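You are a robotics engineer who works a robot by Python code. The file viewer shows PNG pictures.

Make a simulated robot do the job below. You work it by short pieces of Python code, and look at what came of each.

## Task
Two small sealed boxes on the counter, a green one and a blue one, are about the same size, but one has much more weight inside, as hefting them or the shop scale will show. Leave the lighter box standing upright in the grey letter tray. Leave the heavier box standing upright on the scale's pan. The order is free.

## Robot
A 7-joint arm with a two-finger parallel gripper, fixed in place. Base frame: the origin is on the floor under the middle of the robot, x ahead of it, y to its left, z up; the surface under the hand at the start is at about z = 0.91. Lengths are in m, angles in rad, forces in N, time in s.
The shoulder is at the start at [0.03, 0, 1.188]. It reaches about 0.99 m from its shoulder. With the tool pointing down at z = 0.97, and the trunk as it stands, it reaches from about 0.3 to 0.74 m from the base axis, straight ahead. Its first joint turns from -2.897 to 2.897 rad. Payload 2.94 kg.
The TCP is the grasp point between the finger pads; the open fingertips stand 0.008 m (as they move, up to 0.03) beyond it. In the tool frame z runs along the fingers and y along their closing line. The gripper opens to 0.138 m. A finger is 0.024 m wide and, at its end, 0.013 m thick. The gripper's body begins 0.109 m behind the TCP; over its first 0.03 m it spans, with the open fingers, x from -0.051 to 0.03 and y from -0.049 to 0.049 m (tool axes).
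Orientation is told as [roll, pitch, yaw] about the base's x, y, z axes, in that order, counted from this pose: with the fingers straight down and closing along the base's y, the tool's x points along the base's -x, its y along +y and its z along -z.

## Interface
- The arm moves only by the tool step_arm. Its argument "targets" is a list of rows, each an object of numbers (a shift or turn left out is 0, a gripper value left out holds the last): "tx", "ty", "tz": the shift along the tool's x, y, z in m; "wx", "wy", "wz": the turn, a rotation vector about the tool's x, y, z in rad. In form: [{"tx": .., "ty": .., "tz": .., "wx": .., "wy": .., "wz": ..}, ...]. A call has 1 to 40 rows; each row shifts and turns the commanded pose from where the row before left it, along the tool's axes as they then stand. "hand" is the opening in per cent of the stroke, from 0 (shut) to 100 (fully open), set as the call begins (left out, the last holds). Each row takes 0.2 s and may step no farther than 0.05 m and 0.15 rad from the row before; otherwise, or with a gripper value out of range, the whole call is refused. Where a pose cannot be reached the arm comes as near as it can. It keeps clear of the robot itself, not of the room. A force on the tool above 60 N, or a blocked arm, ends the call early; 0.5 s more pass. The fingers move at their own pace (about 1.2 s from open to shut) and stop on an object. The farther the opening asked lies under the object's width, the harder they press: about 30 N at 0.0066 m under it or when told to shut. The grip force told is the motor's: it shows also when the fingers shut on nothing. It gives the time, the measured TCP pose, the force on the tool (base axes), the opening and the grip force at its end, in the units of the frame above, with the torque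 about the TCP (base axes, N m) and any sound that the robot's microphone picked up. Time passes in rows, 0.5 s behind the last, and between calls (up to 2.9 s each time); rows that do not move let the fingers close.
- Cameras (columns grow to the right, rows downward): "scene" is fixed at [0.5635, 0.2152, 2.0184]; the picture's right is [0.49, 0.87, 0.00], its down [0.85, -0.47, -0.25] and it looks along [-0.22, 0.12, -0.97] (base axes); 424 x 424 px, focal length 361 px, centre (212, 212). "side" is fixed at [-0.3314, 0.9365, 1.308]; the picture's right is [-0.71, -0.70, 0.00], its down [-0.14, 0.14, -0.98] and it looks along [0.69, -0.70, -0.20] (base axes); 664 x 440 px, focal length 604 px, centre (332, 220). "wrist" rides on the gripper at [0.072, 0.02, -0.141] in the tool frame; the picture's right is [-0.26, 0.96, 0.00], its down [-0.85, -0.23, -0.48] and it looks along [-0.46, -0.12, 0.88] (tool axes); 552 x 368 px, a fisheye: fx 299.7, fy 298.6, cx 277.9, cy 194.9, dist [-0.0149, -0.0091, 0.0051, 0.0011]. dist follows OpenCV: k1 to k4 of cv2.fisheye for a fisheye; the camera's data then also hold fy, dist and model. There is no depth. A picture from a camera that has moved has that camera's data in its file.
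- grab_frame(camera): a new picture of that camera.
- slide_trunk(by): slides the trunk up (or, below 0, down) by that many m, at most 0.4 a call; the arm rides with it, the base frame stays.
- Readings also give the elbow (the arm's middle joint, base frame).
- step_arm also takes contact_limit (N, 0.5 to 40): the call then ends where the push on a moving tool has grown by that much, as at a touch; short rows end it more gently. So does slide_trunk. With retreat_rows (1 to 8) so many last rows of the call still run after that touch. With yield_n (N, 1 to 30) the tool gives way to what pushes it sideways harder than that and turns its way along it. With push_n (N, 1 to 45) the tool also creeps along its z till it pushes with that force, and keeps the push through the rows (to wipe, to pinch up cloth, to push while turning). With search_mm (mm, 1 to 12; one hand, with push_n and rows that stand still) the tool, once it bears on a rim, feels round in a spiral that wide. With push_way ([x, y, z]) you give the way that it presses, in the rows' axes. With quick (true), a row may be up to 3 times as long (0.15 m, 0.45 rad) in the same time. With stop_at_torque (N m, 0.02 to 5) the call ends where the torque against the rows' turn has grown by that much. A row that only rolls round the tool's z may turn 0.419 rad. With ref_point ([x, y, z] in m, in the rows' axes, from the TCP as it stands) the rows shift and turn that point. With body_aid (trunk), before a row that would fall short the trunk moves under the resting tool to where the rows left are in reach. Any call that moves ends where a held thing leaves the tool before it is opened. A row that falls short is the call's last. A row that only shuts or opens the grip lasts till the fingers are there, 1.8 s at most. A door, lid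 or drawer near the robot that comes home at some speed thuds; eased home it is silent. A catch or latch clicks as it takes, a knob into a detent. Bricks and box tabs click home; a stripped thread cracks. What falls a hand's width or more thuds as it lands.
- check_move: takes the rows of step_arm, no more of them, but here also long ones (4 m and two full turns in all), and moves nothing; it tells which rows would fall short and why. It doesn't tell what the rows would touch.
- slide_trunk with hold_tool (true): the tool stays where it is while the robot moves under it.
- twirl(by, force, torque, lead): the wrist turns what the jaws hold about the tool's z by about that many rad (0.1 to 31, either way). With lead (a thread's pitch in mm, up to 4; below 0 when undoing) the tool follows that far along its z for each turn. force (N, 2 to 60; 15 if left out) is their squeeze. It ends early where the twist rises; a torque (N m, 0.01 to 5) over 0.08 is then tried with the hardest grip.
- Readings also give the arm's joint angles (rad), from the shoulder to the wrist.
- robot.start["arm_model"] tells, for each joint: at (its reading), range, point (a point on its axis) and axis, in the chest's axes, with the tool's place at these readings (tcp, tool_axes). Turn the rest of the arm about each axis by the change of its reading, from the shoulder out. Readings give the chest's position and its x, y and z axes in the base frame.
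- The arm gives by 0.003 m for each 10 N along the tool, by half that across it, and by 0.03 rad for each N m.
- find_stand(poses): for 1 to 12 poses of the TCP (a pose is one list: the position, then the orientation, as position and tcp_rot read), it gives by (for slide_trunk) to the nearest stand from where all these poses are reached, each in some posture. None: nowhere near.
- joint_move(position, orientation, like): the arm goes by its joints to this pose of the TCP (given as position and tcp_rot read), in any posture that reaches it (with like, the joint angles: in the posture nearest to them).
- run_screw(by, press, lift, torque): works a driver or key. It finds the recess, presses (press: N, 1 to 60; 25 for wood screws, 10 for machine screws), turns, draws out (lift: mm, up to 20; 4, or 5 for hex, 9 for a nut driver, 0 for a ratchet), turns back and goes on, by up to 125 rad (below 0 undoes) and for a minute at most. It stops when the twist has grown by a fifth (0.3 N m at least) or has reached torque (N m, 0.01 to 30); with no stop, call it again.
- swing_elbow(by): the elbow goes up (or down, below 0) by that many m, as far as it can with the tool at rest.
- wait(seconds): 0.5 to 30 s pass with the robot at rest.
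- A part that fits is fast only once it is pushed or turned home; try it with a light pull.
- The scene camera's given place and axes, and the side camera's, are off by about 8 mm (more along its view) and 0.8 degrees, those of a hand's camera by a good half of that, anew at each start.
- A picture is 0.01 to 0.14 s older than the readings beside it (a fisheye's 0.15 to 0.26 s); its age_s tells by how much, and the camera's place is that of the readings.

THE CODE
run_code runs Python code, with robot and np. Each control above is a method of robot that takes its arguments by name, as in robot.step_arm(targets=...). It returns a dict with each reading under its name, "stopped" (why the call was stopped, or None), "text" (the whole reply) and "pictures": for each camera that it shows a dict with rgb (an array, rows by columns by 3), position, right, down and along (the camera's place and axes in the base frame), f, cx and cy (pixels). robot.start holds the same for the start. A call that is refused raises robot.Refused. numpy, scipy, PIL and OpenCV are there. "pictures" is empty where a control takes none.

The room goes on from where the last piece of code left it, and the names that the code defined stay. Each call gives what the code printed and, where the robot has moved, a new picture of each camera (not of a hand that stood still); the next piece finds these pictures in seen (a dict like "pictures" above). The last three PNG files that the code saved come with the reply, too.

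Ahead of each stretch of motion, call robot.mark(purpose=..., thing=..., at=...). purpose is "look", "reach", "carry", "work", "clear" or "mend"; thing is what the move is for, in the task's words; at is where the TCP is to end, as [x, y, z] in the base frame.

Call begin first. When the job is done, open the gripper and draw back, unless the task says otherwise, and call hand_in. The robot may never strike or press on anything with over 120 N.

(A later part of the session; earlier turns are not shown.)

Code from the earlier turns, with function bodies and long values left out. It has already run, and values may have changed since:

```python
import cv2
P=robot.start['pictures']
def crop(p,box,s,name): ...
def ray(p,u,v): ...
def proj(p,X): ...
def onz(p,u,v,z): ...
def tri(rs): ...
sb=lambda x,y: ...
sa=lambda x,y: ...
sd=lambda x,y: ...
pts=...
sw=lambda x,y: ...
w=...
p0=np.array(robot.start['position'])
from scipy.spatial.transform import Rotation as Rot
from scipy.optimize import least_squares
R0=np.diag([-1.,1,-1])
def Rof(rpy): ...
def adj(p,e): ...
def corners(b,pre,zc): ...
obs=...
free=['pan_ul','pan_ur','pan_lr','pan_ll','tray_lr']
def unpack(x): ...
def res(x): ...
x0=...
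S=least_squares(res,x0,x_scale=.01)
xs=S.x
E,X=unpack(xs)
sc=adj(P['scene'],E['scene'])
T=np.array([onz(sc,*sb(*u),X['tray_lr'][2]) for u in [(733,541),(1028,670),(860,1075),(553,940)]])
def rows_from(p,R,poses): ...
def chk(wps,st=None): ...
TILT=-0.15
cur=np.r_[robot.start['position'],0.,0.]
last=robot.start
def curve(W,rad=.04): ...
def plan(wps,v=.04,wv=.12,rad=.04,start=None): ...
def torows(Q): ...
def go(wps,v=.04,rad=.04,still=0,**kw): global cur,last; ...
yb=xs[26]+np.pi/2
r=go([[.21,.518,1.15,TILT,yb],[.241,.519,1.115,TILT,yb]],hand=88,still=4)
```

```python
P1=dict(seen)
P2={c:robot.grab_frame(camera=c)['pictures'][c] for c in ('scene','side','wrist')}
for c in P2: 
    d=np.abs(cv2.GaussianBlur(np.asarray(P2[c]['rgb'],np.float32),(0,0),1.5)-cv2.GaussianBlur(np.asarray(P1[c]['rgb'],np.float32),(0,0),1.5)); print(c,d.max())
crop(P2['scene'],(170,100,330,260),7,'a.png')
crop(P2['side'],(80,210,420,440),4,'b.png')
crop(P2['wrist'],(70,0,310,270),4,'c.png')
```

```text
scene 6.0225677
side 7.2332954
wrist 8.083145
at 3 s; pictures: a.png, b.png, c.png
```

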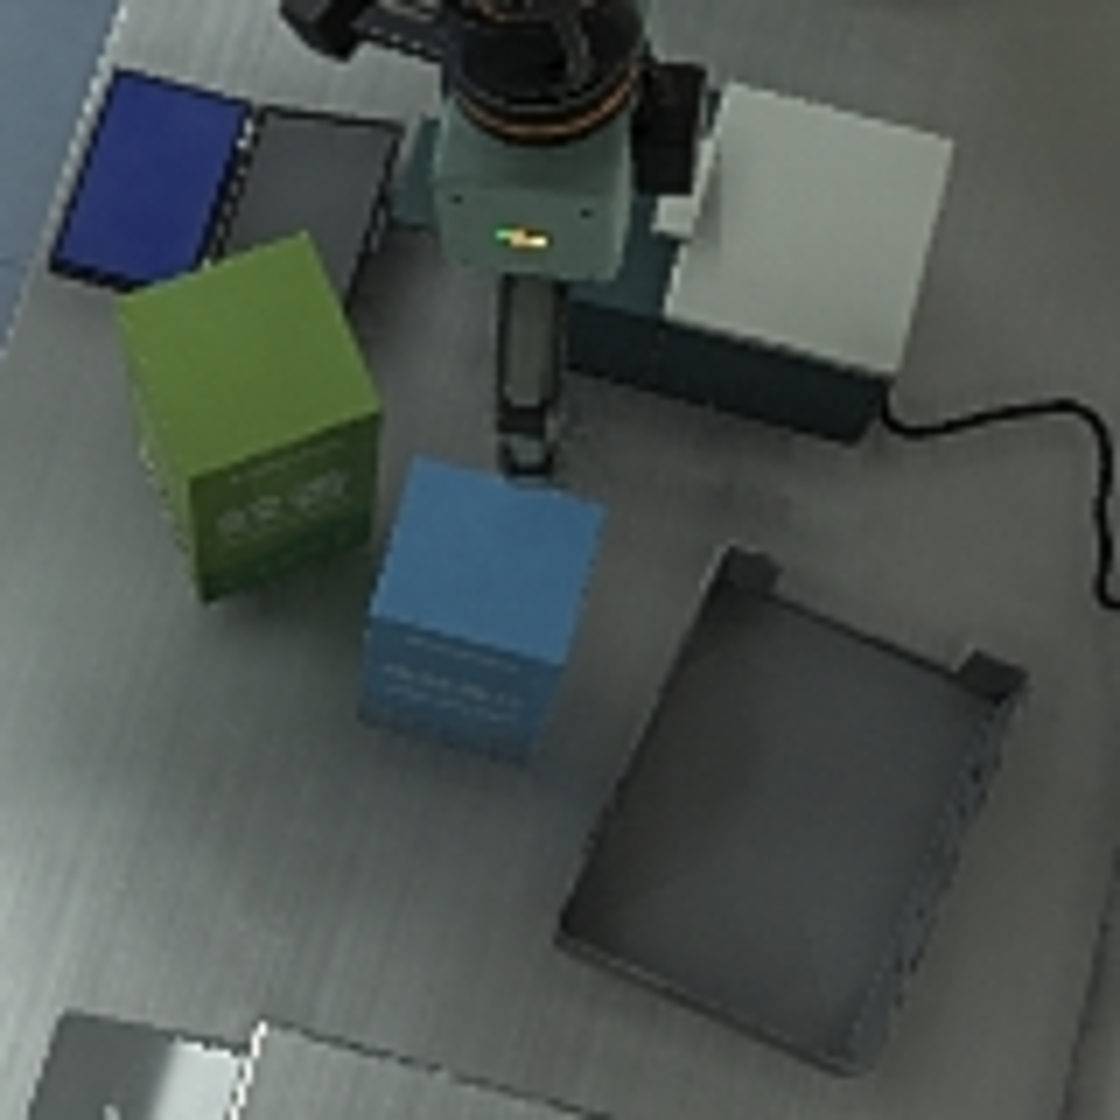

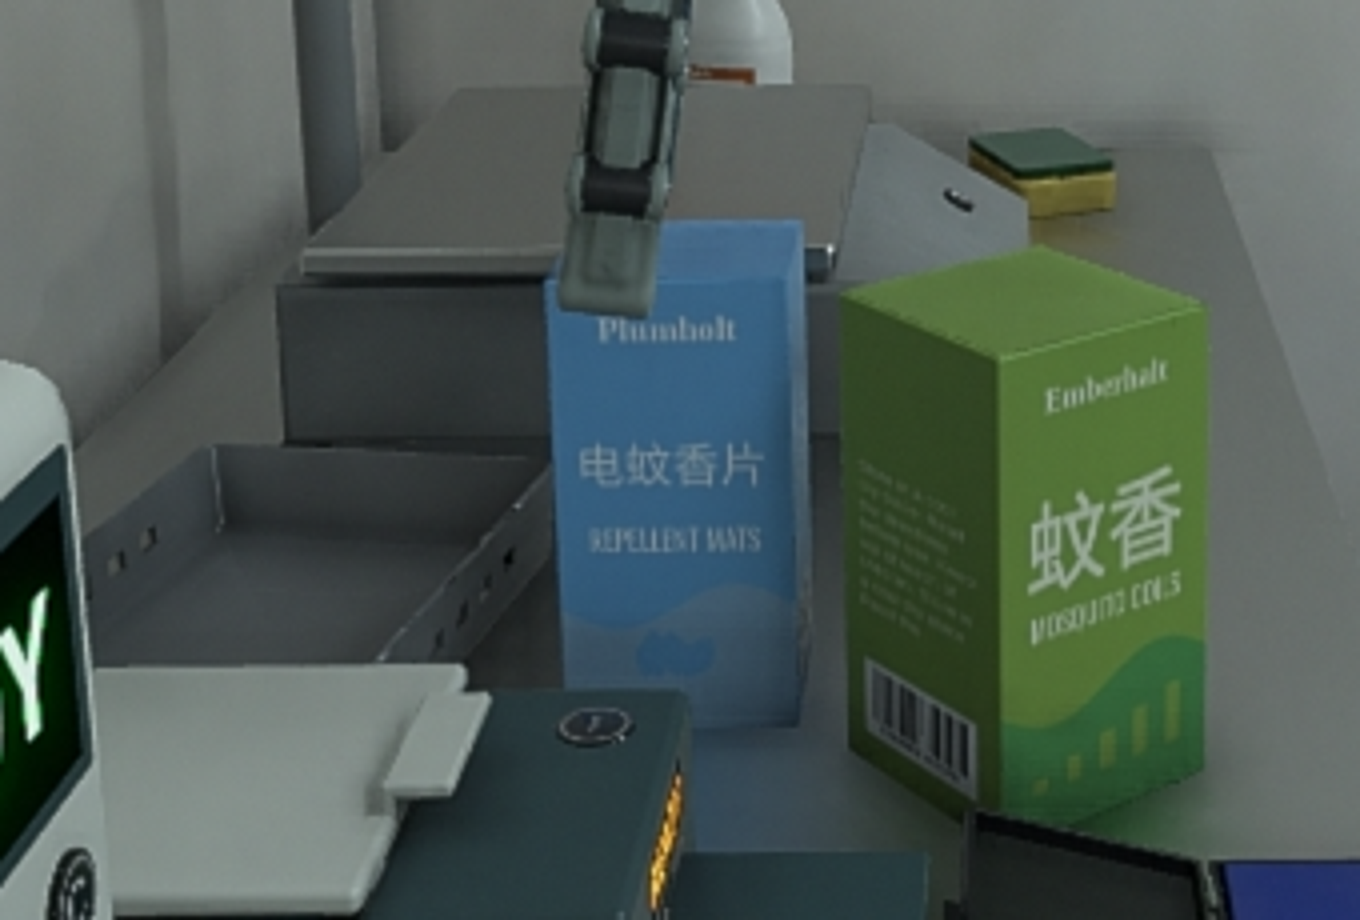

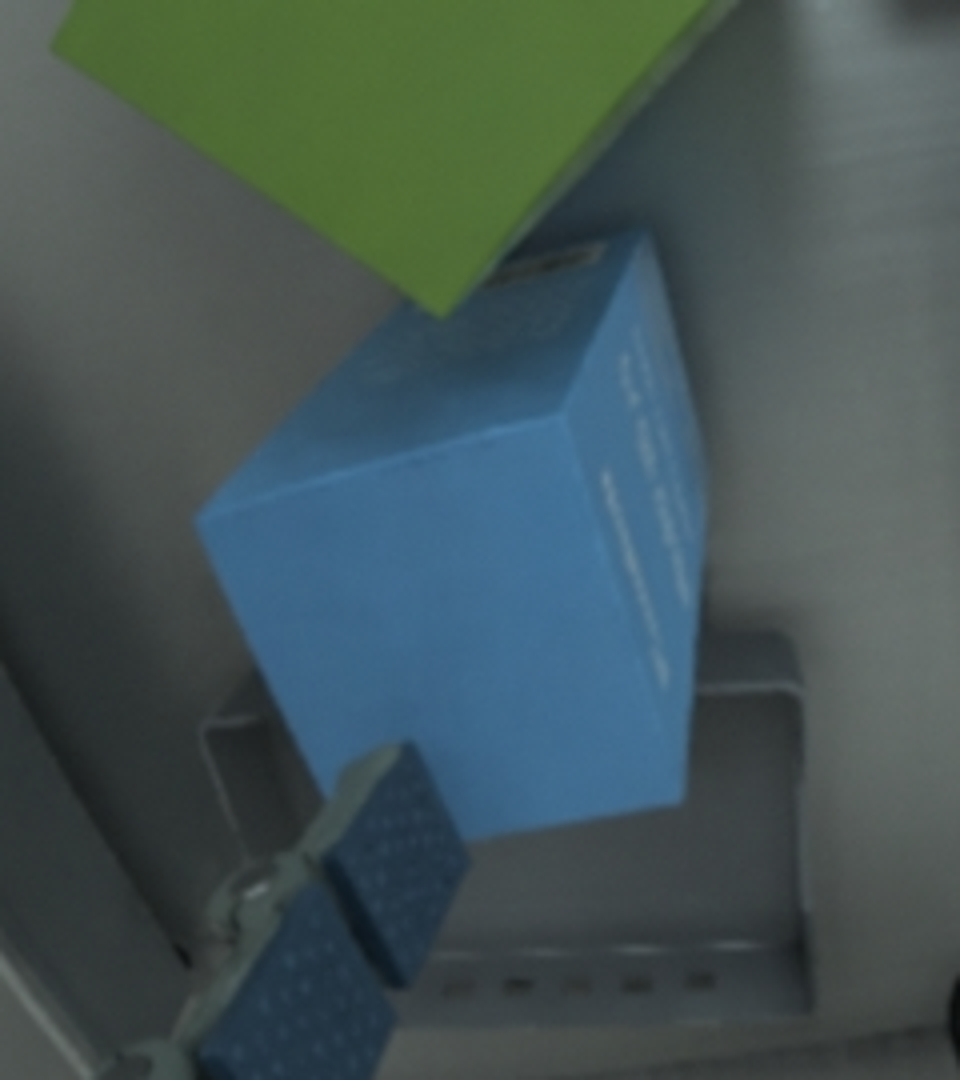

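```python
sw2=lambda x,y:(70+x/4,y/4)
obs2=list(obs)
for k,u in dict(n_ul=(416,457),n_ur=(606,507),n_lr=(562,663),n_ll=(370,614),n_ll_bot=(360,720),n_lr_bot=(528,765)).items(): obs2.append(('scene',P2['scene'],k,sb(*u),.7))
for k,u in dict(n_ul=(789,277),n_ur=(545,281),n_ll=(802,220),n_ul_bot=(797,723)).items(): obs2.append(('side',P2['side'],k,sd(*u),.7))
for k,u in dict(n_ul=(563,414),n_ur=(684,803),n_ll=(195,521),n_ul_bot=(648,229),g_lr=(441,320),g_ll=(51,46)).items(): obs2.append(('wrist',P2['wrist'],k,sw2(*u),.8))
def unpack2(x):
    E,X=unpack(x); X.update(corners(np.r_[x[46:49],x[27:30]],'n_',x[30])); return E,X
def res2(x):
    E,X=unpack2(x); r=[]
    for c,p,k,u,s in obs2: r+=list((proj(adj(p,E[c]),X[k])-u)/s)
    for c,s in (('scene',1),('side',1),('wrist',.55)): r+=list(E[c]/(s*np.array([.005,.005,.008,.008,.008,.008])))
    r.append((x[30]-.91)/.004)
    return np.array(r)
S=least_squares(res2,np.r_[xs,.3,.45,-.78],x_scale=.01); x2=S.x; E,X=unpack2(x2)
print(S.cost,E,x2[18:24],x2[24:30],x2[30],x2[46:],sep='\n')
sc=adj(P['scene'],E['scene']); sdc=adj(P['side'],E['side'])
T=np.array([onz(sc,*sb(*u),X['tray_lr'][2]) for u in [(733,541),(1028,670),(860,1075),(553,940)]]); print(T,T.mean(0))
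print('pan',np.mean([X[k] for k in free[:4]],0))
print('tray floor corner', tri([ray(sdc,*sd(222,528)),(X['tray_lr']+[-.004,0,0],np.array([0,0,1.]))]))
```

```text
380.6902387978935
{'scene': array([ 0.0033, -0.0135,  0.0236,  0.0078,  0.0031, -0.02  ]), 'side': array([ 0.0094, -0.0004,  0.0013, -0.0103, -0.0116, -0.013 ]), 'wrist': array([ 0.0024, -0.0056, -0.0033, -0.0081,  0.0066,  0.0019])}
[ 0.1748  0.4121 -0.1454  0.087   0.0808  1.071 ]
[ 0.2331  0.5244 -0.6747  0.069   0.0777  1.0697]
0.9149032527968767
[ 0.282   0.4682 -0.7768]
[[0.2991 0.5895 0.9455]
 [0.411  0.6734 0.9455]
 [0.5289 0.5159 0.9455]
 [0.4185 0.4304 0.9455]] [0.4144 0.5523 0.9455]
pan [0.5886 0.2717 1.0092]
tray floor corner (array([0.5243, 0.5149, 0.9118]), [0.0001, 0.0001])
at 3 s; pictures: none, as the robot has not moved
```

```python
E1,X1=unpack(xs)
for c,p,k,u,s in obs2[len(obs):]:
    z=.912 if k.endswith('bot') else 1.07
    print(c,k,onz(adj(p,E1[c]),*u,z),onz(p,*u,z),X1.get(k))
for Q in (P1,P2):
  for k,v in Q.items(): print(k,{a:b for a,b in v.items() if a!='rgb'})
crop(P2['wrist'],(0,0,552,368),2,'a.png')
```

```text
scene n_ul [0.2501 0.4459 1.07  ] [0.2566 0.4414 1.07  ] None
scene n_ur [0.3055 0.5018 1.07  ] [0.3119 0.4971 1.07  ] None
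scene n_lr [0.3533 0.4532 1.07  ] [0.3593 0.4487 1.07  ] None
scene n_ll [0.299 0.397 1.07 ] [0.3052 0.3928 1.07  ] None
scene n_ll_bot [0.2973 0.3983 0.912 ] [0.3041 0.3935 0.912 ] None
scene n_lr_bot [0.3528 0.4546 0.912 ] [0.3594 0.4496 0.912 ] None
side n_ul [0.2501 0.4458 1.07  ] [0.2639 0.4367 1.07  ] None
side n_ur [0.3032 0.5042 1.07  ] [0.3181 0.4964 1.07  ] None
side n_ll [0.2985 0.3986 1.07  ] [0.314 0.388 1.07 ] None
side n_ul_bot [0.2504 0.4457 0.912 ] [0.2596 0.4404 0.912 ] None
wrist n_ul [0.2349 0.4679 1.07  ] [0.235  0.4665 1.07  ] None
wrist n_ur [0.2902 0.524  1.07  ] [0.2889 0.5211 1.07  ] None
wrist n_ll [0.2846 0.4196 1.07  ] [0.2838 0.4193 1.07  ] None
wrist n_ul_bot [0.2347 0.4666 0.912 ] [0.2362 0.4643 0.912 ] None
wrist g_lr [0.2311 0.4435 1.07  ] [0.2313 0.4427 1.07  ] [0.2255 0.4448 1.0705]
wrist g_ll [0.2198 0.3604 1.07  ] [0.2204 0.3613 1.07  ] [0.2149 0.3627 1.0705]
scene {'position': array([0.5635, 0.2152, 2.0184]), 'right': array([0.4853, 0.8743, 0.    ]), 'down': array([ 0.847 , -0.4702, -0.2481]), 'along': array([-0.2169,  0.1204, -0.9687]), 'f': 361.1, 'cx': 212.0, 'cy': 212.0, 'age_s': 0.037}
wrist {'position': array([0.1676, 0.46  , 1.2434]), 'right': array([-0.5737,  0.818 ,  0.0428]), 'down': array([0.6703, 0.4388, 0.5985]), 'along': array([ 0.4708,  0.372 , -0.8   ]), 'f': 299.7, 'cx': 277.9, 'cy': 194.9, 'fy': 298.6, 'dist': array([-0.0149, -0.0091,  0.0051,  0.0011]), 'model': 'fisheye', 'age_s': 0.251}
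side {'position': array([-0.3314,  0.9365,  1.308 ]), 'right': array([-0.7121, -0.702 ,  0.    ]), 'down': array([-0.1399,  0.1419, -0.9799]), 'along': array([ 0.688 , -0.6978, -0.1993]), 'f': 604.4, 'cx': 332.0, 'cy': 220.0, 'age_s': 0.038}
scene {'position': array([0.5635, 0.2152, 2.0184]), 'right': array([0.4853, 0.8743, 0.    ]), 'down': array([ 0.847 , -0.4702, -0.2481]), 'along': array([-0.2169,  0.1204, -0.9687]), 'f': 361.1, 'cx': 212.0, 'cy': 212.0, 'age_s': 0.037}
side {'position': array([-0.3314,  0.9365,  1.308 ]), 'right': array([-0.7121, -0.702 ,  0.    ]), 'down': array([-0.1399,  0.1419, -0.9799]), 'along': array([ 0.688 , -0.6978, -0.1993]), 'f': 604.4, 'cx': 332.0, 'cy': 220.0, 'age_s': 0.038}
wrist {'position': array([0.1676, 0.46  , 1.2434]), 'right': array([-0.5737,  0.818 ,  0.0428]), 'down': array([0.6703, 0.4388, 0.5985]), 'along': array([ 0.4708,  0.372 , -0.8   ]), 'f': 299.7, 'cx': 277.9, 'cy': 194.9, 'fy': 298.6, 'dist': array([-0.0149, -0.0091,  0.0051,  0.0011]), 'model': 'fisheye', 'age_s': 0.251}
at 3 s; pictures: a.png
```

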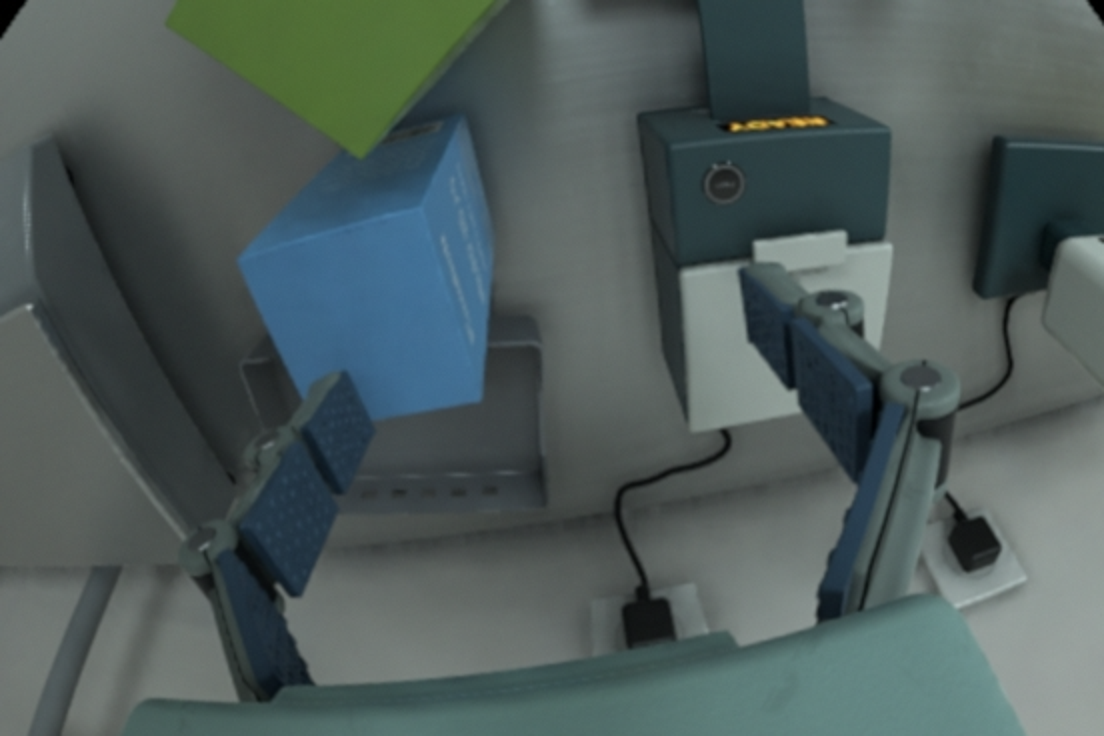

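```python
r=robot.wait(seconds=1.5); print(r['text']); F0=np.array(r.get('mean force',r['contact_force']))
P3={c:robot.grab_frame(camera=c)['pictures'][c] for c in ('scene','side','wrist')}
crop(P3['scene'],(170,100,330,260),7,'a.png')
crop(P3['side'],(80,210,420,440),4,'b.png')
crop(P3['wrist'],(70,0,310,270),4,'c.png')
```

```text
t: 4.7
position: [0.2414, 0.5184, 1.1135]
tcp_rot: [0.003, -0.155, 0.87]
contact_force: [-1.4, 0.2, 0.5]
mean force: [-0.05, -0.25, 0.02]
moment: [-0.01, 0.03, -0.05]
width: 0.1207
grasp_force: 0.0
joint angles: [-1.194, 0.454, 0.017, 1.541, -0.065, 1.002, 0.368]
elbow: [0.0984, 0.1758, 1.4966]
trunk travel left (down, up): [-0.408, 0.046]
chest position: [-0.0012, 0.0002, 1.1864]
chest axes: [[1.0, 0.0, 0.0], [0.0, 1.0, 0.0], [0.0, 0.0, 1.0]]
at 5 s; pictures: scene, wrist, side, a.png, b.png, c.png
```

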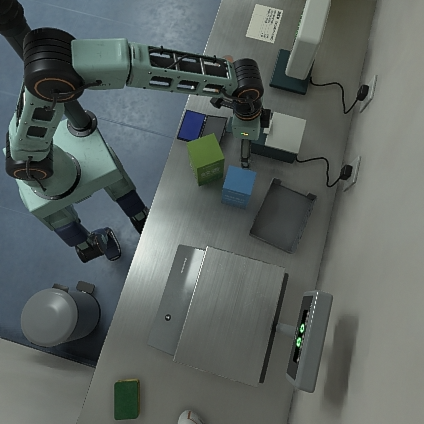

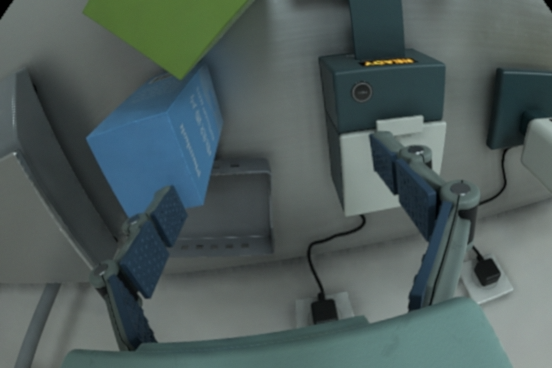

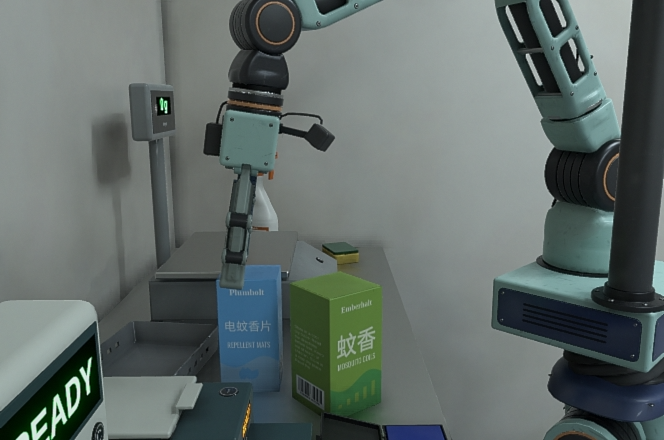

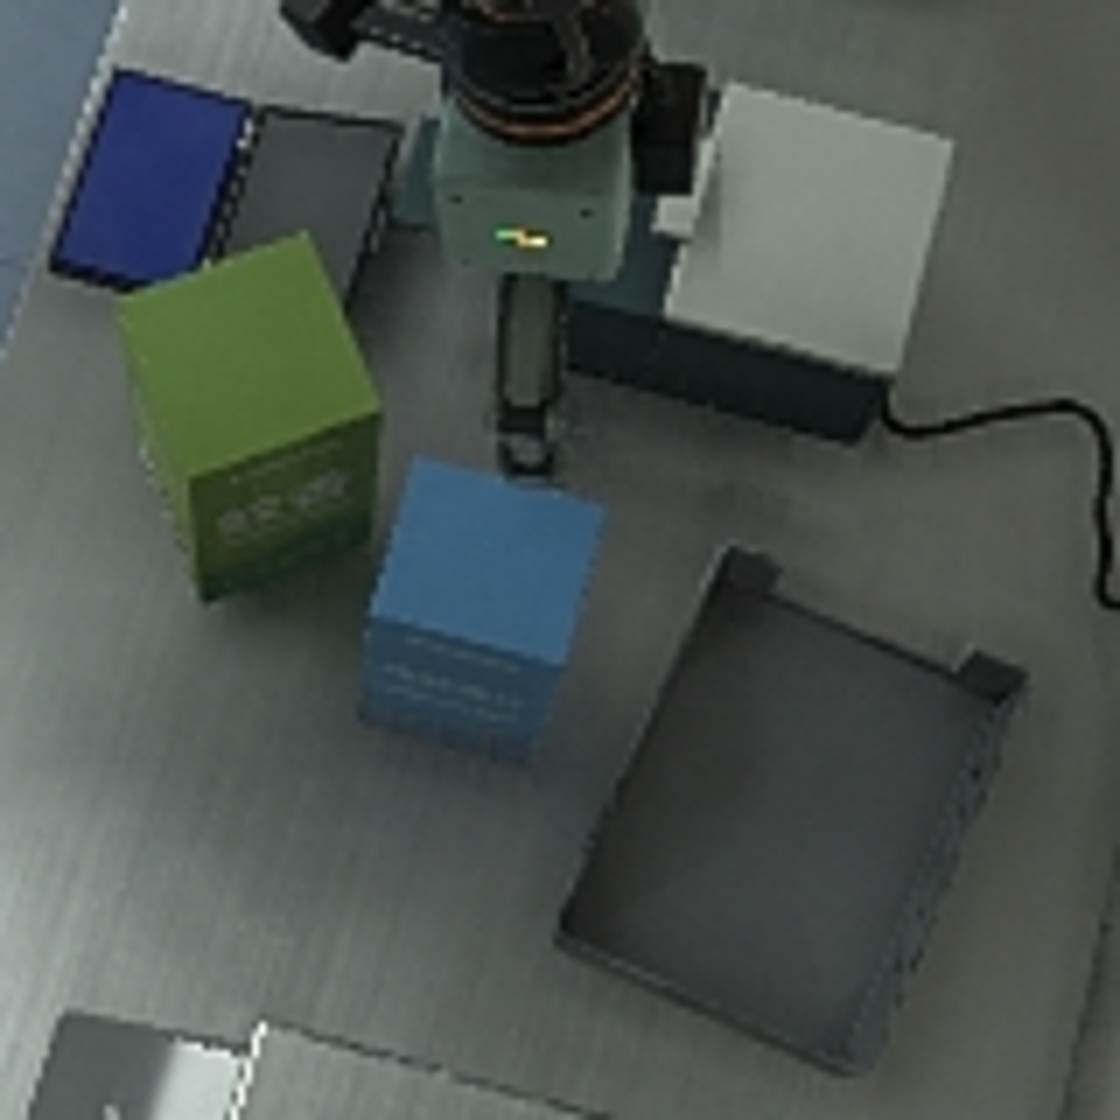

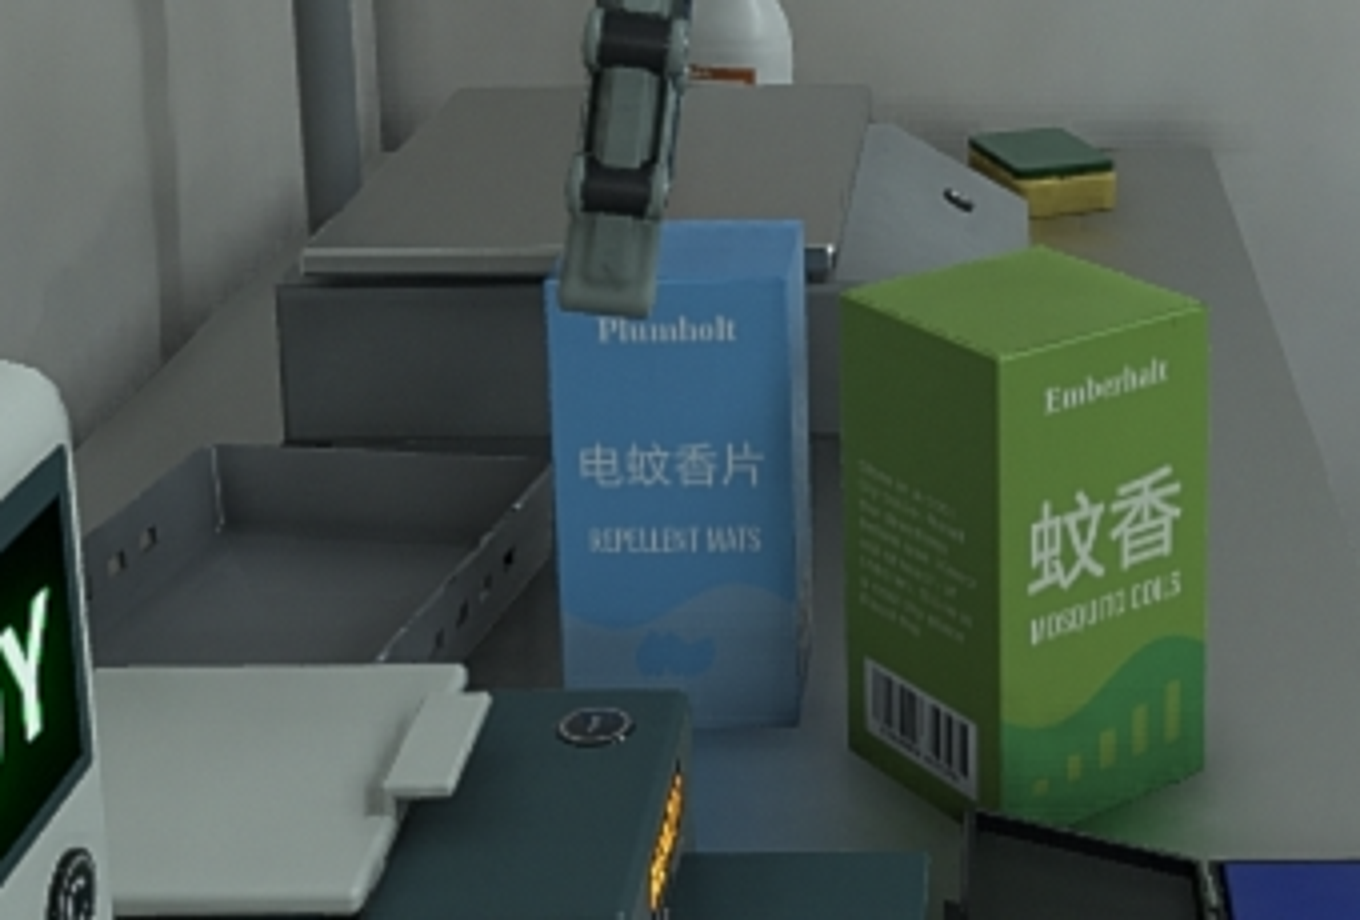

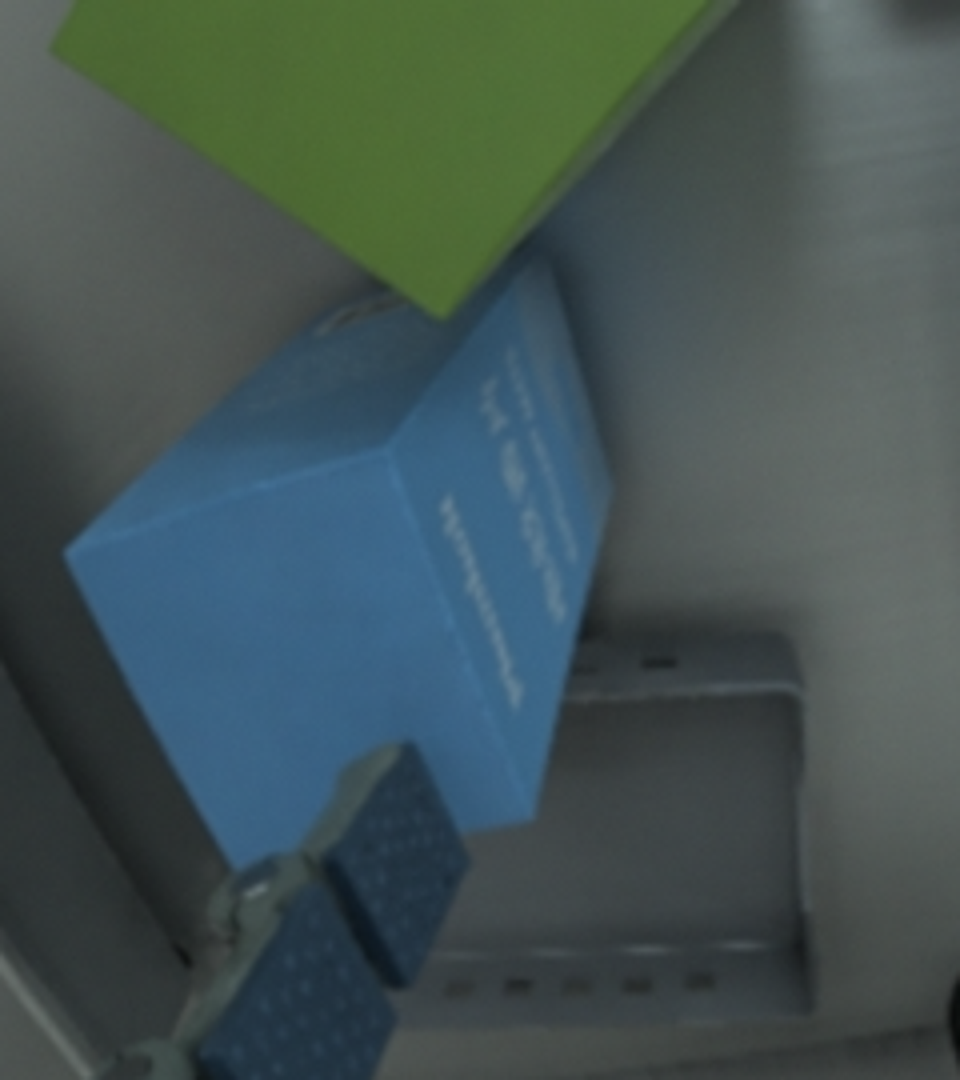

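```python
obs2=obs2[:-6]
for k,u in dict(n_ul=(389,449),n_ur=(534,820),n_ll=(64,552),n_ur_bot=(612,487),g_lr=(441,320),g_ll=(51,46)).items(): obs2.append(('wrist',P3['wrist'],k,sw2(*u),.8))
S=least_squares(res2,np.r_[xs,.3,.45,-.78],x_scale=.01); x2=S.x; E,X=unpack2(x2)
print(S.cost,E,x2[18:24],x2[24:30],x2[30],x2[46:],sep='\n')
sc=adj(P['scene'],E['scene']); sdc=adj(P['side'],E['side'])
T=np.array([onz(sc,*sb(*u),X['tray_lr'][2]) for u in [(733,541),(1028,670),(860,1075),(553,940)]]); print(T,T.mean(0))
print('pan',np.mean([X[k] for k in free[:4]],0))
print('tray floor corner', tri([ray(sdc,*sd(222,528)),(X['tray_lr']+[-.004,0,0],np.array([0,0,1.]))]))
```

```text
21.861873015522985
{'scene': array([ 0.0003,  0.0001, -0.0099,  0.0032,  0.0014, -0.0017]), 'side': array([ 0.0011,  0.0027, -0.0017, -0.0018, -0.0005,  0.0026]), 'wrist': array([ 0.0021,  0.0004, -0.005 , -0.0072,  0.0062,  0.0073])}
[ 0.1814  0.4086 -0.1354  0.085   0.0833  1.0702]
[ 0.2449  0.519  -0.6994  0.0695  0.0794  1.0696]
0.9108254746228224
[ 0.3058  0.4496 -0.7813]
[[0.318  0.5811 0.9464]
 [0.4341 0.6648 0.9464]
 [0.5519 0.502  0.9464]
 [0.4372 0.4164 0.9464]] [0.4353 0.5411 0.9464]
pan [0.6089 0.2517 1.0118]
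tray floor corner (array([0.5479, 0.5022, 0.9121]), [0.0003, 0.0003])
at 5 s; pictures: none, as the robot has not moved
```

```python
yb=x2[48]+np.pi/2; B=np.array([.305,.449])
robot.mark(purpose='reach',thing='blue box',at=[*B,1.04])
r=go([[*B,1.105,TILT,yb]],v=.035)
```

```text
t: 6.1
position: [0.3052, 0.4489, 1.1048]
tcp_rot: [-0.002, -0.149, 0.792]
contact_force: [-0.4, 0.1, 0.3]
moment: [-0.01, -0.03, 0.01]
width: 0.1207
grasp_force: 0.0
joint angles: [-1.093, 0.377, -0.066, 1.691, -0.016, 0.929, 0.25]
elbow: [0.1091, 0.1444, 1.5082]
joints allow a turn about the tool's z of: [3.316, -4.014]
trunk travel left (down, up): [-0.408, 0.046]
chest position: [-0.0011, 0.0002, 1.1868]
chest axes: [[1.0, 0.0, -0.0001], [0.0, 1.0, 0.0], [0.0001, 0.0, 1.0]]
at 6 s; pictures: scene, wrist, side
```

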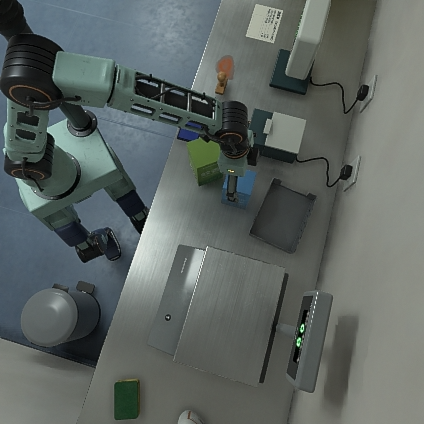

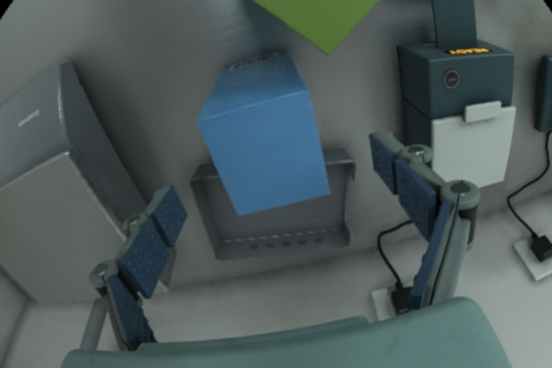

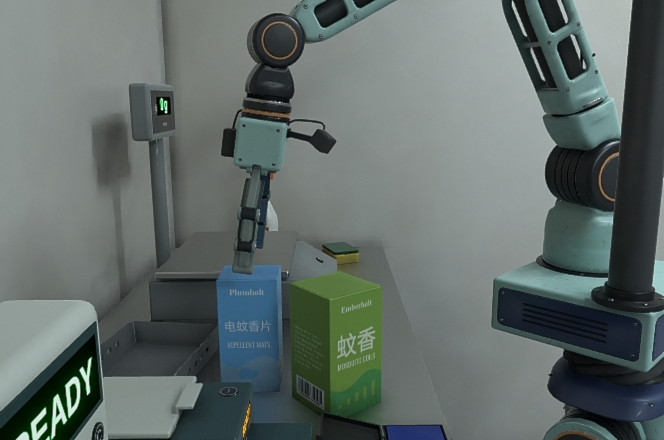

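```python
wc=adj(seen['wrist'],E['wrist'])
c=np.array([onz(wc,*u,1.0696) for u in [(198,121),(308,90),(330,193),(238,215)]]); print(c,c.mean(0))
assert np.linalg.norm(c.mean(0)[:2]-B)<.006
r=go([[*B,1.04,TILT,yb]],v=.025)
if not r['stopped']:
    r=robot.step_arm(targets=[{'tx':0.}],hand=42); print(r['text'])
```

```text
[[0.302  0.3978 1.0696]
 [0.2537 0.4459 1.0696]
 [0.3088 0.5008 1.0696]
 [0.3578 0.4522 1.0696]] [0.3056 0.4492 1.0696]
t: 7.5
position: [0.3051, 0.4504, 1.0377]
tcp_rot: [-0.004, -0.148, 0.794]
contact_force: [0.7, 0.1, 0.1]
moment: [0.0, -0.03, -0.02]
width: 0.1207
grasp_force: 0.1
joint angles: [-1.087, 0.464, -0.058, 1.766, -0.021, 0.77, 0.26]
elbow: [0.1221, 0.1684, 1.4937]
joints allow a turn about the tool's z of: [3.316, -4.014]
trunk travel left (down, up): [-0.408, 0.046]
chest position: [-0.0012, 0.0002, 1.1868]
chest axes: [[1.0, 0.0, 0.0], [0.0, 1.0, -0.0001], [0.0, 0.0001, 1.0]]
t: 8.6
position: [0.3057, 0.4498, 1.0389]
tcp_rot: [-0.004, -0.148, 0.794]
contact_force: [0.2, 0.3, 0.5]
mean force: [0.19, -0.03, 0.16]
moment: [-0.03, -0.01, 0.0]
width: 0.0665
grasp_force: 24.5
joint angles: [-1.087, 0.463, -0.058, 1.766, -0.021, 0.77, 0.26]
elbow: [0.1238, 0.1681, 1.4948]
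joints allow a turn about the tool's z of: [3.316, -4.014]
trunk travel left (down, up): [-0.408, 0.046]
chest position: [-0.0013, 0.0001, 1.1868]
chest axes: [[1.0, 0.0, 0.0001], [0.0, 1.0, 0.0001], [-0.0001, -0.0001, 1.0]]
at 9 s; pictures: scene, wrist, side
```

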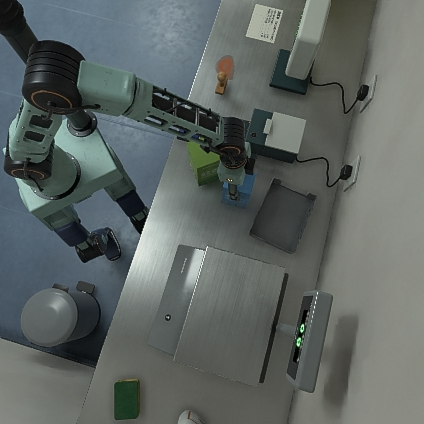

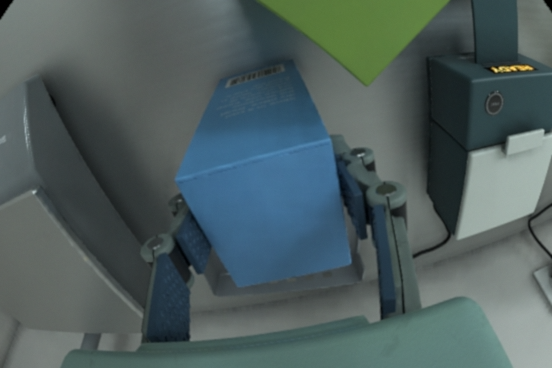

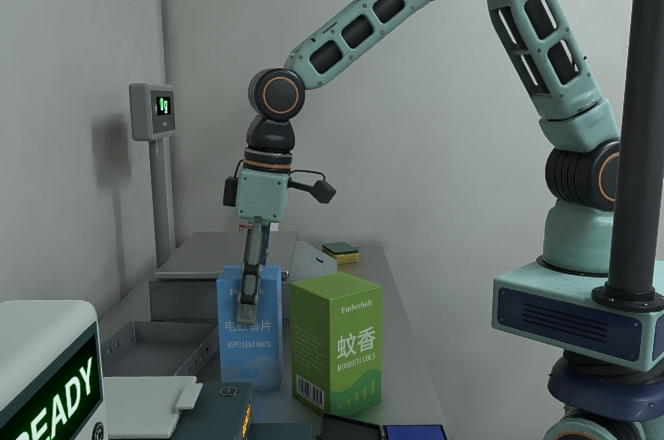

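```python
zb=r['position'][2]
robot.mark(purpose='carry',thing='blue box',at=[*B,1.105])
r=go([[*B,1.105,TILT,yb]],v=.025)
r=robot.wait(seconds=1.5); print(r['text'])
```

```text
t: 9.8
position: [0.3058, 0.4498, 1.1045]
tcp_rot: [-0.006, -0.148, 0.794]
contact_force: [-1.0, 0.2, -0.5]
moment: [-0.05, -0.01, -0.01]
width: 0.0651
grasp_force: 24.8
joint angles: [-1.084, 0.379, -0.052, 1.691, -0.026, 0.929, 0.26]
elbow: [0.1093, 0.1428, 1.5099]
joints allow a turn about the tool's z of: [3.316, -4.014]
trunk travel left (down, up): [-0.408, 0.046]
chest position: [-0.0012, 0.0002, 1.1868]
chest axes: [[1.0, 0.0, 0.0], [0.0, 1.0, 0.0], [0.0, 0.0, 1.0]]
t: 11.3
position: [0.3059, 0.45, 1.105]
tcp_rot: [-0.004, -0.148, 0.794]
contact_force: [0.6, -0.2, -0.7]
mean force: [0.02, -0.23, -0.62]
moment: [-0.06, -0.04, 0.02]
width: 0.0651
grasp_force: 25.7
joint angles: [-1.084, 0.379, -0.052, 1.691, -0.026, 0.93, 0.26]
elbow: [0.1093, 0.1428, 1.5099]
trunk travel left (down, up): [-0.408, 0.046]
chest position: [-0.0012, 0.0002, 1.1868]
chest axes: [[1.0, 0.0, 0.0], [0.0, 1.0, 0.0], [0.0, 0.0, 1.0]]
at 11 s; pictures: scene, wrist, side
```

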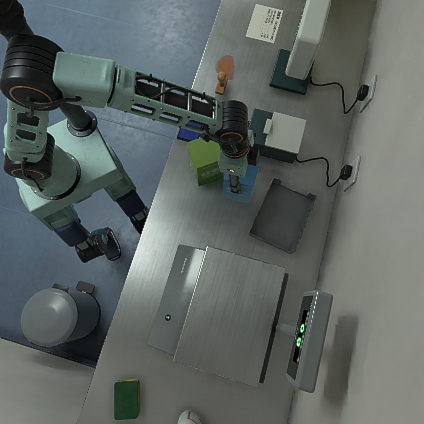

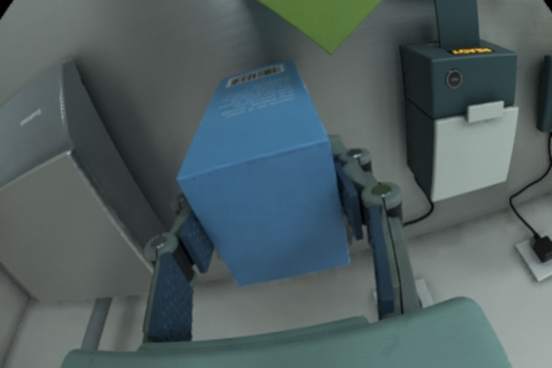

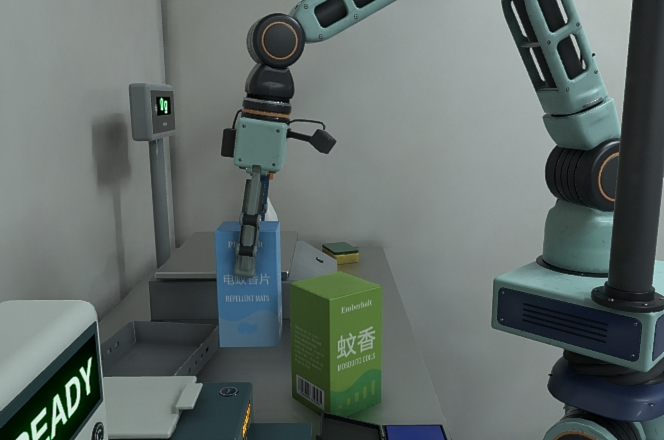

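```python
Wb=-(r['mean force'][2]-F0[2]); TC=np.array([.434,.540]); yt=.626
wps=[[*TC,1.105,TILT,yt],[*TC,1.053,TILT,yt]]
ck=robot.check_move(targets=torows(plan(wps+[[*TC,1.034,TILT,yt]],v=.03,rad=.025)))['text']; print(ck)
assert 'every row' in ck
robot.mark(purpose='carry',thing='blue box (the lighter) to the grey letter tray',at=[*TC,1.041])
r=go(wps,v=.03,rad=.025)
if not r['stopped']:
    r=go([[*TC,1.034,TILT,yt]],v=.003,contact_limit=3)
```

```text
every row is in reach
t: 13.6
position: [0.4352, 0.5417, 1.0511]
tcp_rot: [0.004, -0.156, 0.627]
contact_force: [0.1, 0.3, -0.6]
moment: [0.0, 0.04, 0.02]
width: 0.0651
grasp_force: 25.3
joint angles: [-0.984, 0.852, -0.075, 1.047, 0.012, 1.096, 0.307]
elbow: [0.1943, 0.243, 1.3986]
joints allow a turn about the tool's z of: [2.967, -3.665]
trunk travel left (down, up): [-0.408, 0.046]
chest position: [-0.0012, 0.0002, 1.1868]
chest axes: [[1.0, 0.0, 0.0], [0.0, 1.0, 0.0], [0.0, 0.0, 1.0]]
t: 15.3
position: [0.4352, 0.54, 1.0437]
tcp_rot: [0.004, -0.155, 0.628]
contact_force: [0.5, -1.4, 0.6]
moment: [-0.05, -0.02, 0.03]
width: 0.0651
grasp_force: 25.4
joint angles: [-0.984, 0.857, -0.075, 1.058, 0.01, 1.08, 0.309]
elbow: [0.1953, 0.2416, 1.3977]
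joints allow a turn about the tool's z of: [2.967, -3.665]
trunk travel left (down, up): [-0.408, 0.045]
chest position: [-0.0012, 0.0002, 1.1868]
chest axes: [[1.0, 0.0, 0.0], [0.0, 1.0, -0.0001], [0.0, 0.0001, 1.0]]
stopped in row 6: the force on the tool changed by as much as was asked; the commanded pose now lies on the row's line, as far along as the tool got
at 15 s; pictures: scene, wrist, side
```

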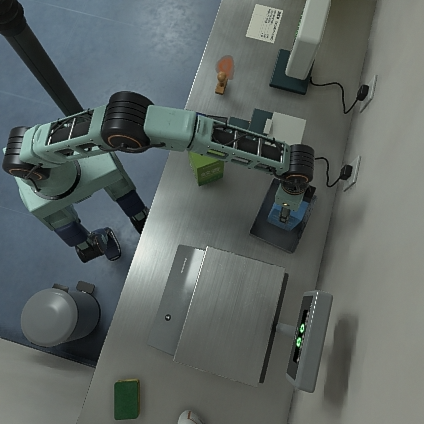

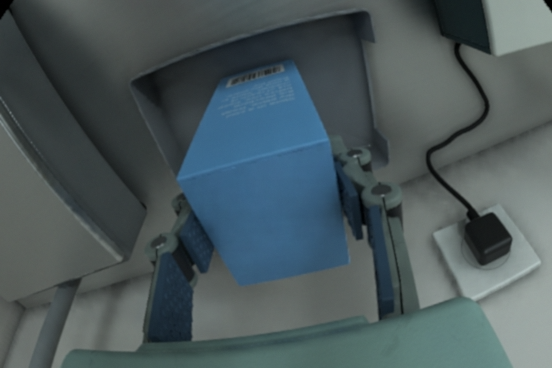

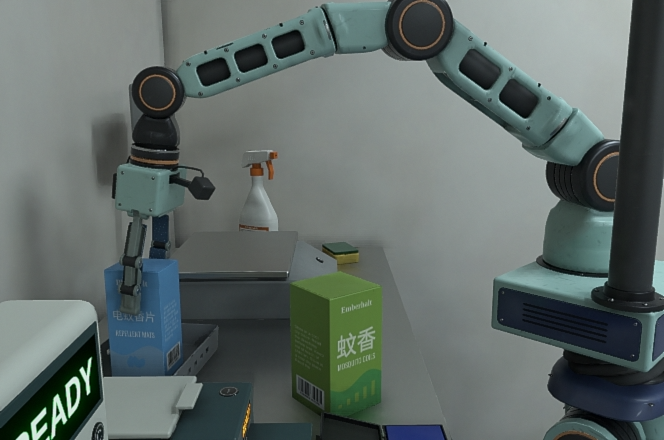

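```python
G=np.array([.181,.4086]); yg=x2[20]+np.pi/2
here=cur[:2].copy()
wps=[[*here,1.135,TILT,yt],[*G,1.135,TILT,yg],[*G,1.105,TILT,yg]]
ck=robot.check_move(targets=torows(plan(wps+[[*G,1.036,TILT,yg]],v=.04,rad=.027)))['text']; print(ck)
assert 'every row' in ck
robot.mark(purpose='clear',thing='blue box',at=[*here,1.135])
r=robot.step_arm(targets=[{'tx':0.}],hand=92); print(r['text'])
assert r['width']>.12
robot.mark(purpose='reach',thing='green box',at=[*G,1.038])
r=go(wps,v=.04,rad=.027)
for u,z in [((915,873),1.245),((860,1130),1.245),((950,872),1.335),((890,1165),1.335)]: print(onz(sc,*sa(*u),z))
```

```text
every row is in reach
t: 16.2
position: [0.4351, 0.54, 1.0436]
tcp_rot: [0.002, -0.155, 0.628]
contact_force: [-0.3, -0.4, -0.3]
mean force: [-0.07, -0.06, -0.03]
moment: [-0.03, 0.0, -0.02]
width: 0.1267
grasp_force: 0.1
joint angles: [-0.984, 0.857, -0.075, 1.058, 0.01, 1.08, 0.309]
elbow: [0.1953, 0.2416, 1.3977]
joints allow a turn about the tool's z of: [2.967, -3.665]
trunk travel left (down, up): [-0.408, 0.045]
chest position: [-0.0012, 0.0002, 1.1868]
chest axes: [[1.0, 0.0, 0.0], [0.0, 1.0, 0.0], [0.0, 0.0, 1.0]]
t: 19.5
position: [0.1799, 0.4105, 1.106]
tcp_rot: [0.004, -0.144, 1.432]
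contact_force: [-1.1, 0.8, -0.8]
moment: [0.04, -0.02, -0.03]
width: 0.127
grasp_force: 0.0
joint angles: [-0.836, 0.164, 0.394, 2.0, -0.038, 0.85, -0.188]
elbow: [0.0801, 0.0755, 1.5362]
joints allow a turn about the tool's z of: [0.349, -3.665]
trunk travel left (down, up): [-0.408, 0.045]
chest position: [0.0006, -0.0011, 1.1884]
chest axes: [[1.0, 0.0, 0.0], [0.0, 1.0, 0.0002], [0.0, -0.0002, 1.0]]
[0.6357 0.4026 1.245 ]
[0.7595 0.2797 1.245 ]
[0.6378 0.4004 1.335 ]
[0.7619 0.2775 1.335 ]
at 20 s; pictures: scene, wrist, side
```

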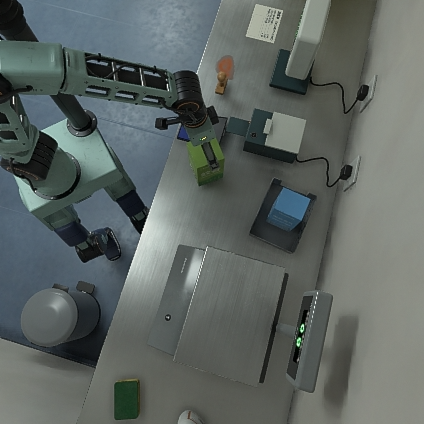

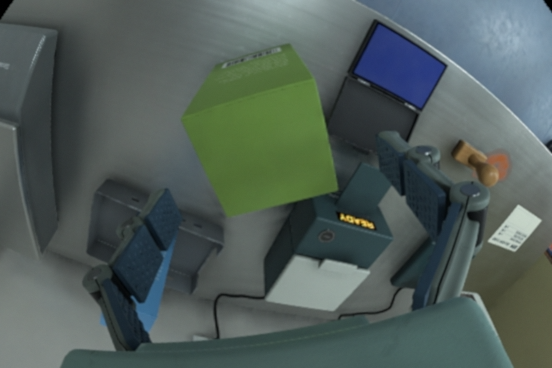

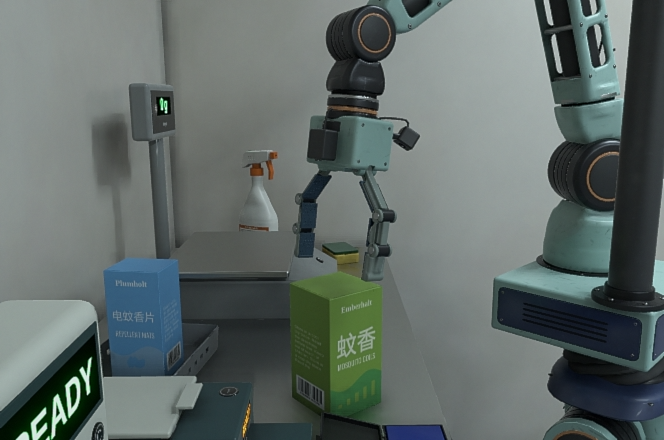

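```python
wc=adj(seen['wrist'],E['wrist'])
c=np.array([onz(wc,*u,1.0702) for u in [(183,118),(314,79),(338,190),(228,216)]]); print(c,c.mean(0))
assert np.linalg.norm(c.mean(0)[:2]-G)<.006
r=go([[G[0]+.0005,G[1]-.001,1.038,TILT,yg]],v=.025)
if not r['stopped']:
    r=robot.step_arm(targets=[{'tx':0.}],hand=51); print(r['text'])
```

```text
[[0.2152 0.3618 1.0702]
 [0.134  0.3726 1.0702]
 [0.1448 0.4551 1.0702]
 [0.2269 0.443  1.0702]] [0.1802 0.4081 1.0702]
t: 20.9
position: [0.1807, 0.4089, 1.0384]
tcp_rot: [0.005, -0.144, 1.432]
contact_force: [-0.2, 0.4, 0.0]
moment: [-0.01, 0.01, 0.0]
width: 0.127
grasp_force: 0.0
joint angles: [-0.859, 0.272, 0.379, 2.089, -0.105, 0.661, -0.138]
elbow: [0.1044, 0.1073, 1.5276]
joints allow a turn about the tool's z of: [1.92, -3.665]
trunk travel left (down, up): [-0.408, 0.045]
chest position: [0.0007, -0.0008, 1.1884]
chest axes: [[1.0, 0.0, -0.0001], [0.0, 1.0, -0.0001], [0.0001, 0.0001, 1.0]]
t: 21.8
position: [0.1808, 0.4087, 1.0389]
tcp_rot: [0.004, -0.147, 1.434]
contact_force: [-0.1, 0.7, 2.1]
mean force: [0.25, -0.23, 0.67]
moment: [0.09, -0.02, -0.02]
width: 0.083
grasp_force: 30.1
joint angles: [-0.859, 0.269, 0.379, 2.093, -0.105, 0.656, -0.138]
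elbow: [0.1037, 0.1055, 1.5251]
joints allow a turn about the tool's z of: [1.92, -3.665]
trunk travel left (down, up): [-0.408, 0.045]
chest position: [0.0006, -0.001, 1.1884]
chest axes: [[1.0, 0.0, 0.0], [0.0, 1.0, 0.0002], [0.0, -0.0002, 1.0]]
at 22 s; pictures: scene, wrist, side
```

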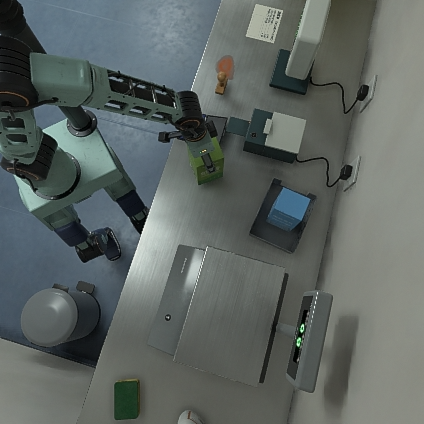

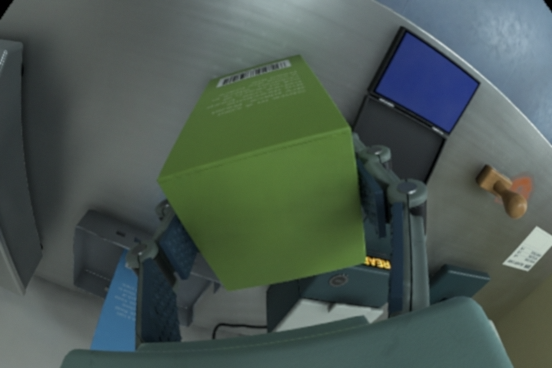

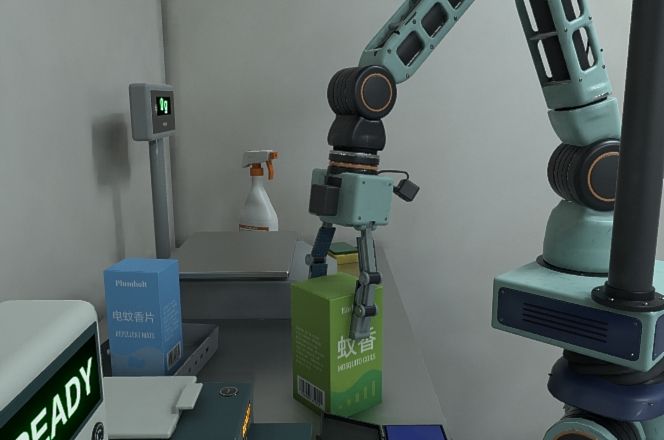

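```python
robot.mark(purpose='carry',thing='green box',at=[.19,.405,1.11])
r=go([[*cur[:2],1.07,TILT,yg],[.19,.405,1.11,TILT,yg-.03]],v=.025,rad=.02)
r=robot.wait(seconds=1.0); print(r['text'])
```

```text
t: 23.3
position: [0.1897, 0.4075, 1.1117]
tcp_rot: [0.003, -0.145, 1.407]
contact_force: [0.0, 0.0, -3.7]
moment: [0.0, 0.0, 0.02]
width: 0.083
grasp_force: 30.2
joint angles: [-0.813, 0.155, 0.396, 1.993, -0.035, 0.864, -0.187]
elbow: [0.0801, 0.072, 1.5387]
joints allow a turn about the tool's z of: [0.698, -3.665]
trunk travel left (down, up): [-0.408, 0.045]
chest position: [0.0008, -0.0006, 1.1884]
chest axes: [[1.0, 0.0, -0.0002], [0.0, 1.0, -0.0004], [0.0002, 0.0004, 1.0]]
t: 24.3
position: [0.1895, 0.407, 1.1119]
tcp_rot: [0.003, -0.145, 1.407]
contact_force: [-0.3, -0.1, -3.0]
mean force: [0.12, 0.12, -3.4]
moment: [-0.03, -0.01, -0.02]
width: 0.083
grasp_force: 29.5
joint angles: [-0.813, 0.154, 0.396, 1.995, -0.033, 0.862, -0.187]
elbow: [0.0801, 0.072, 1.5387]
trunk travel left (down, up): [-0.408, 0.045]
chest position: [0.0007, -0.0007, 1.1884]
chest axes: [[1.0, 0.0, -0.0001], [0.0, 1.0, -0.0002], [0.0001, 0.0002, 1.0]]
at 24 s; pictures: scene, wrist, side
```

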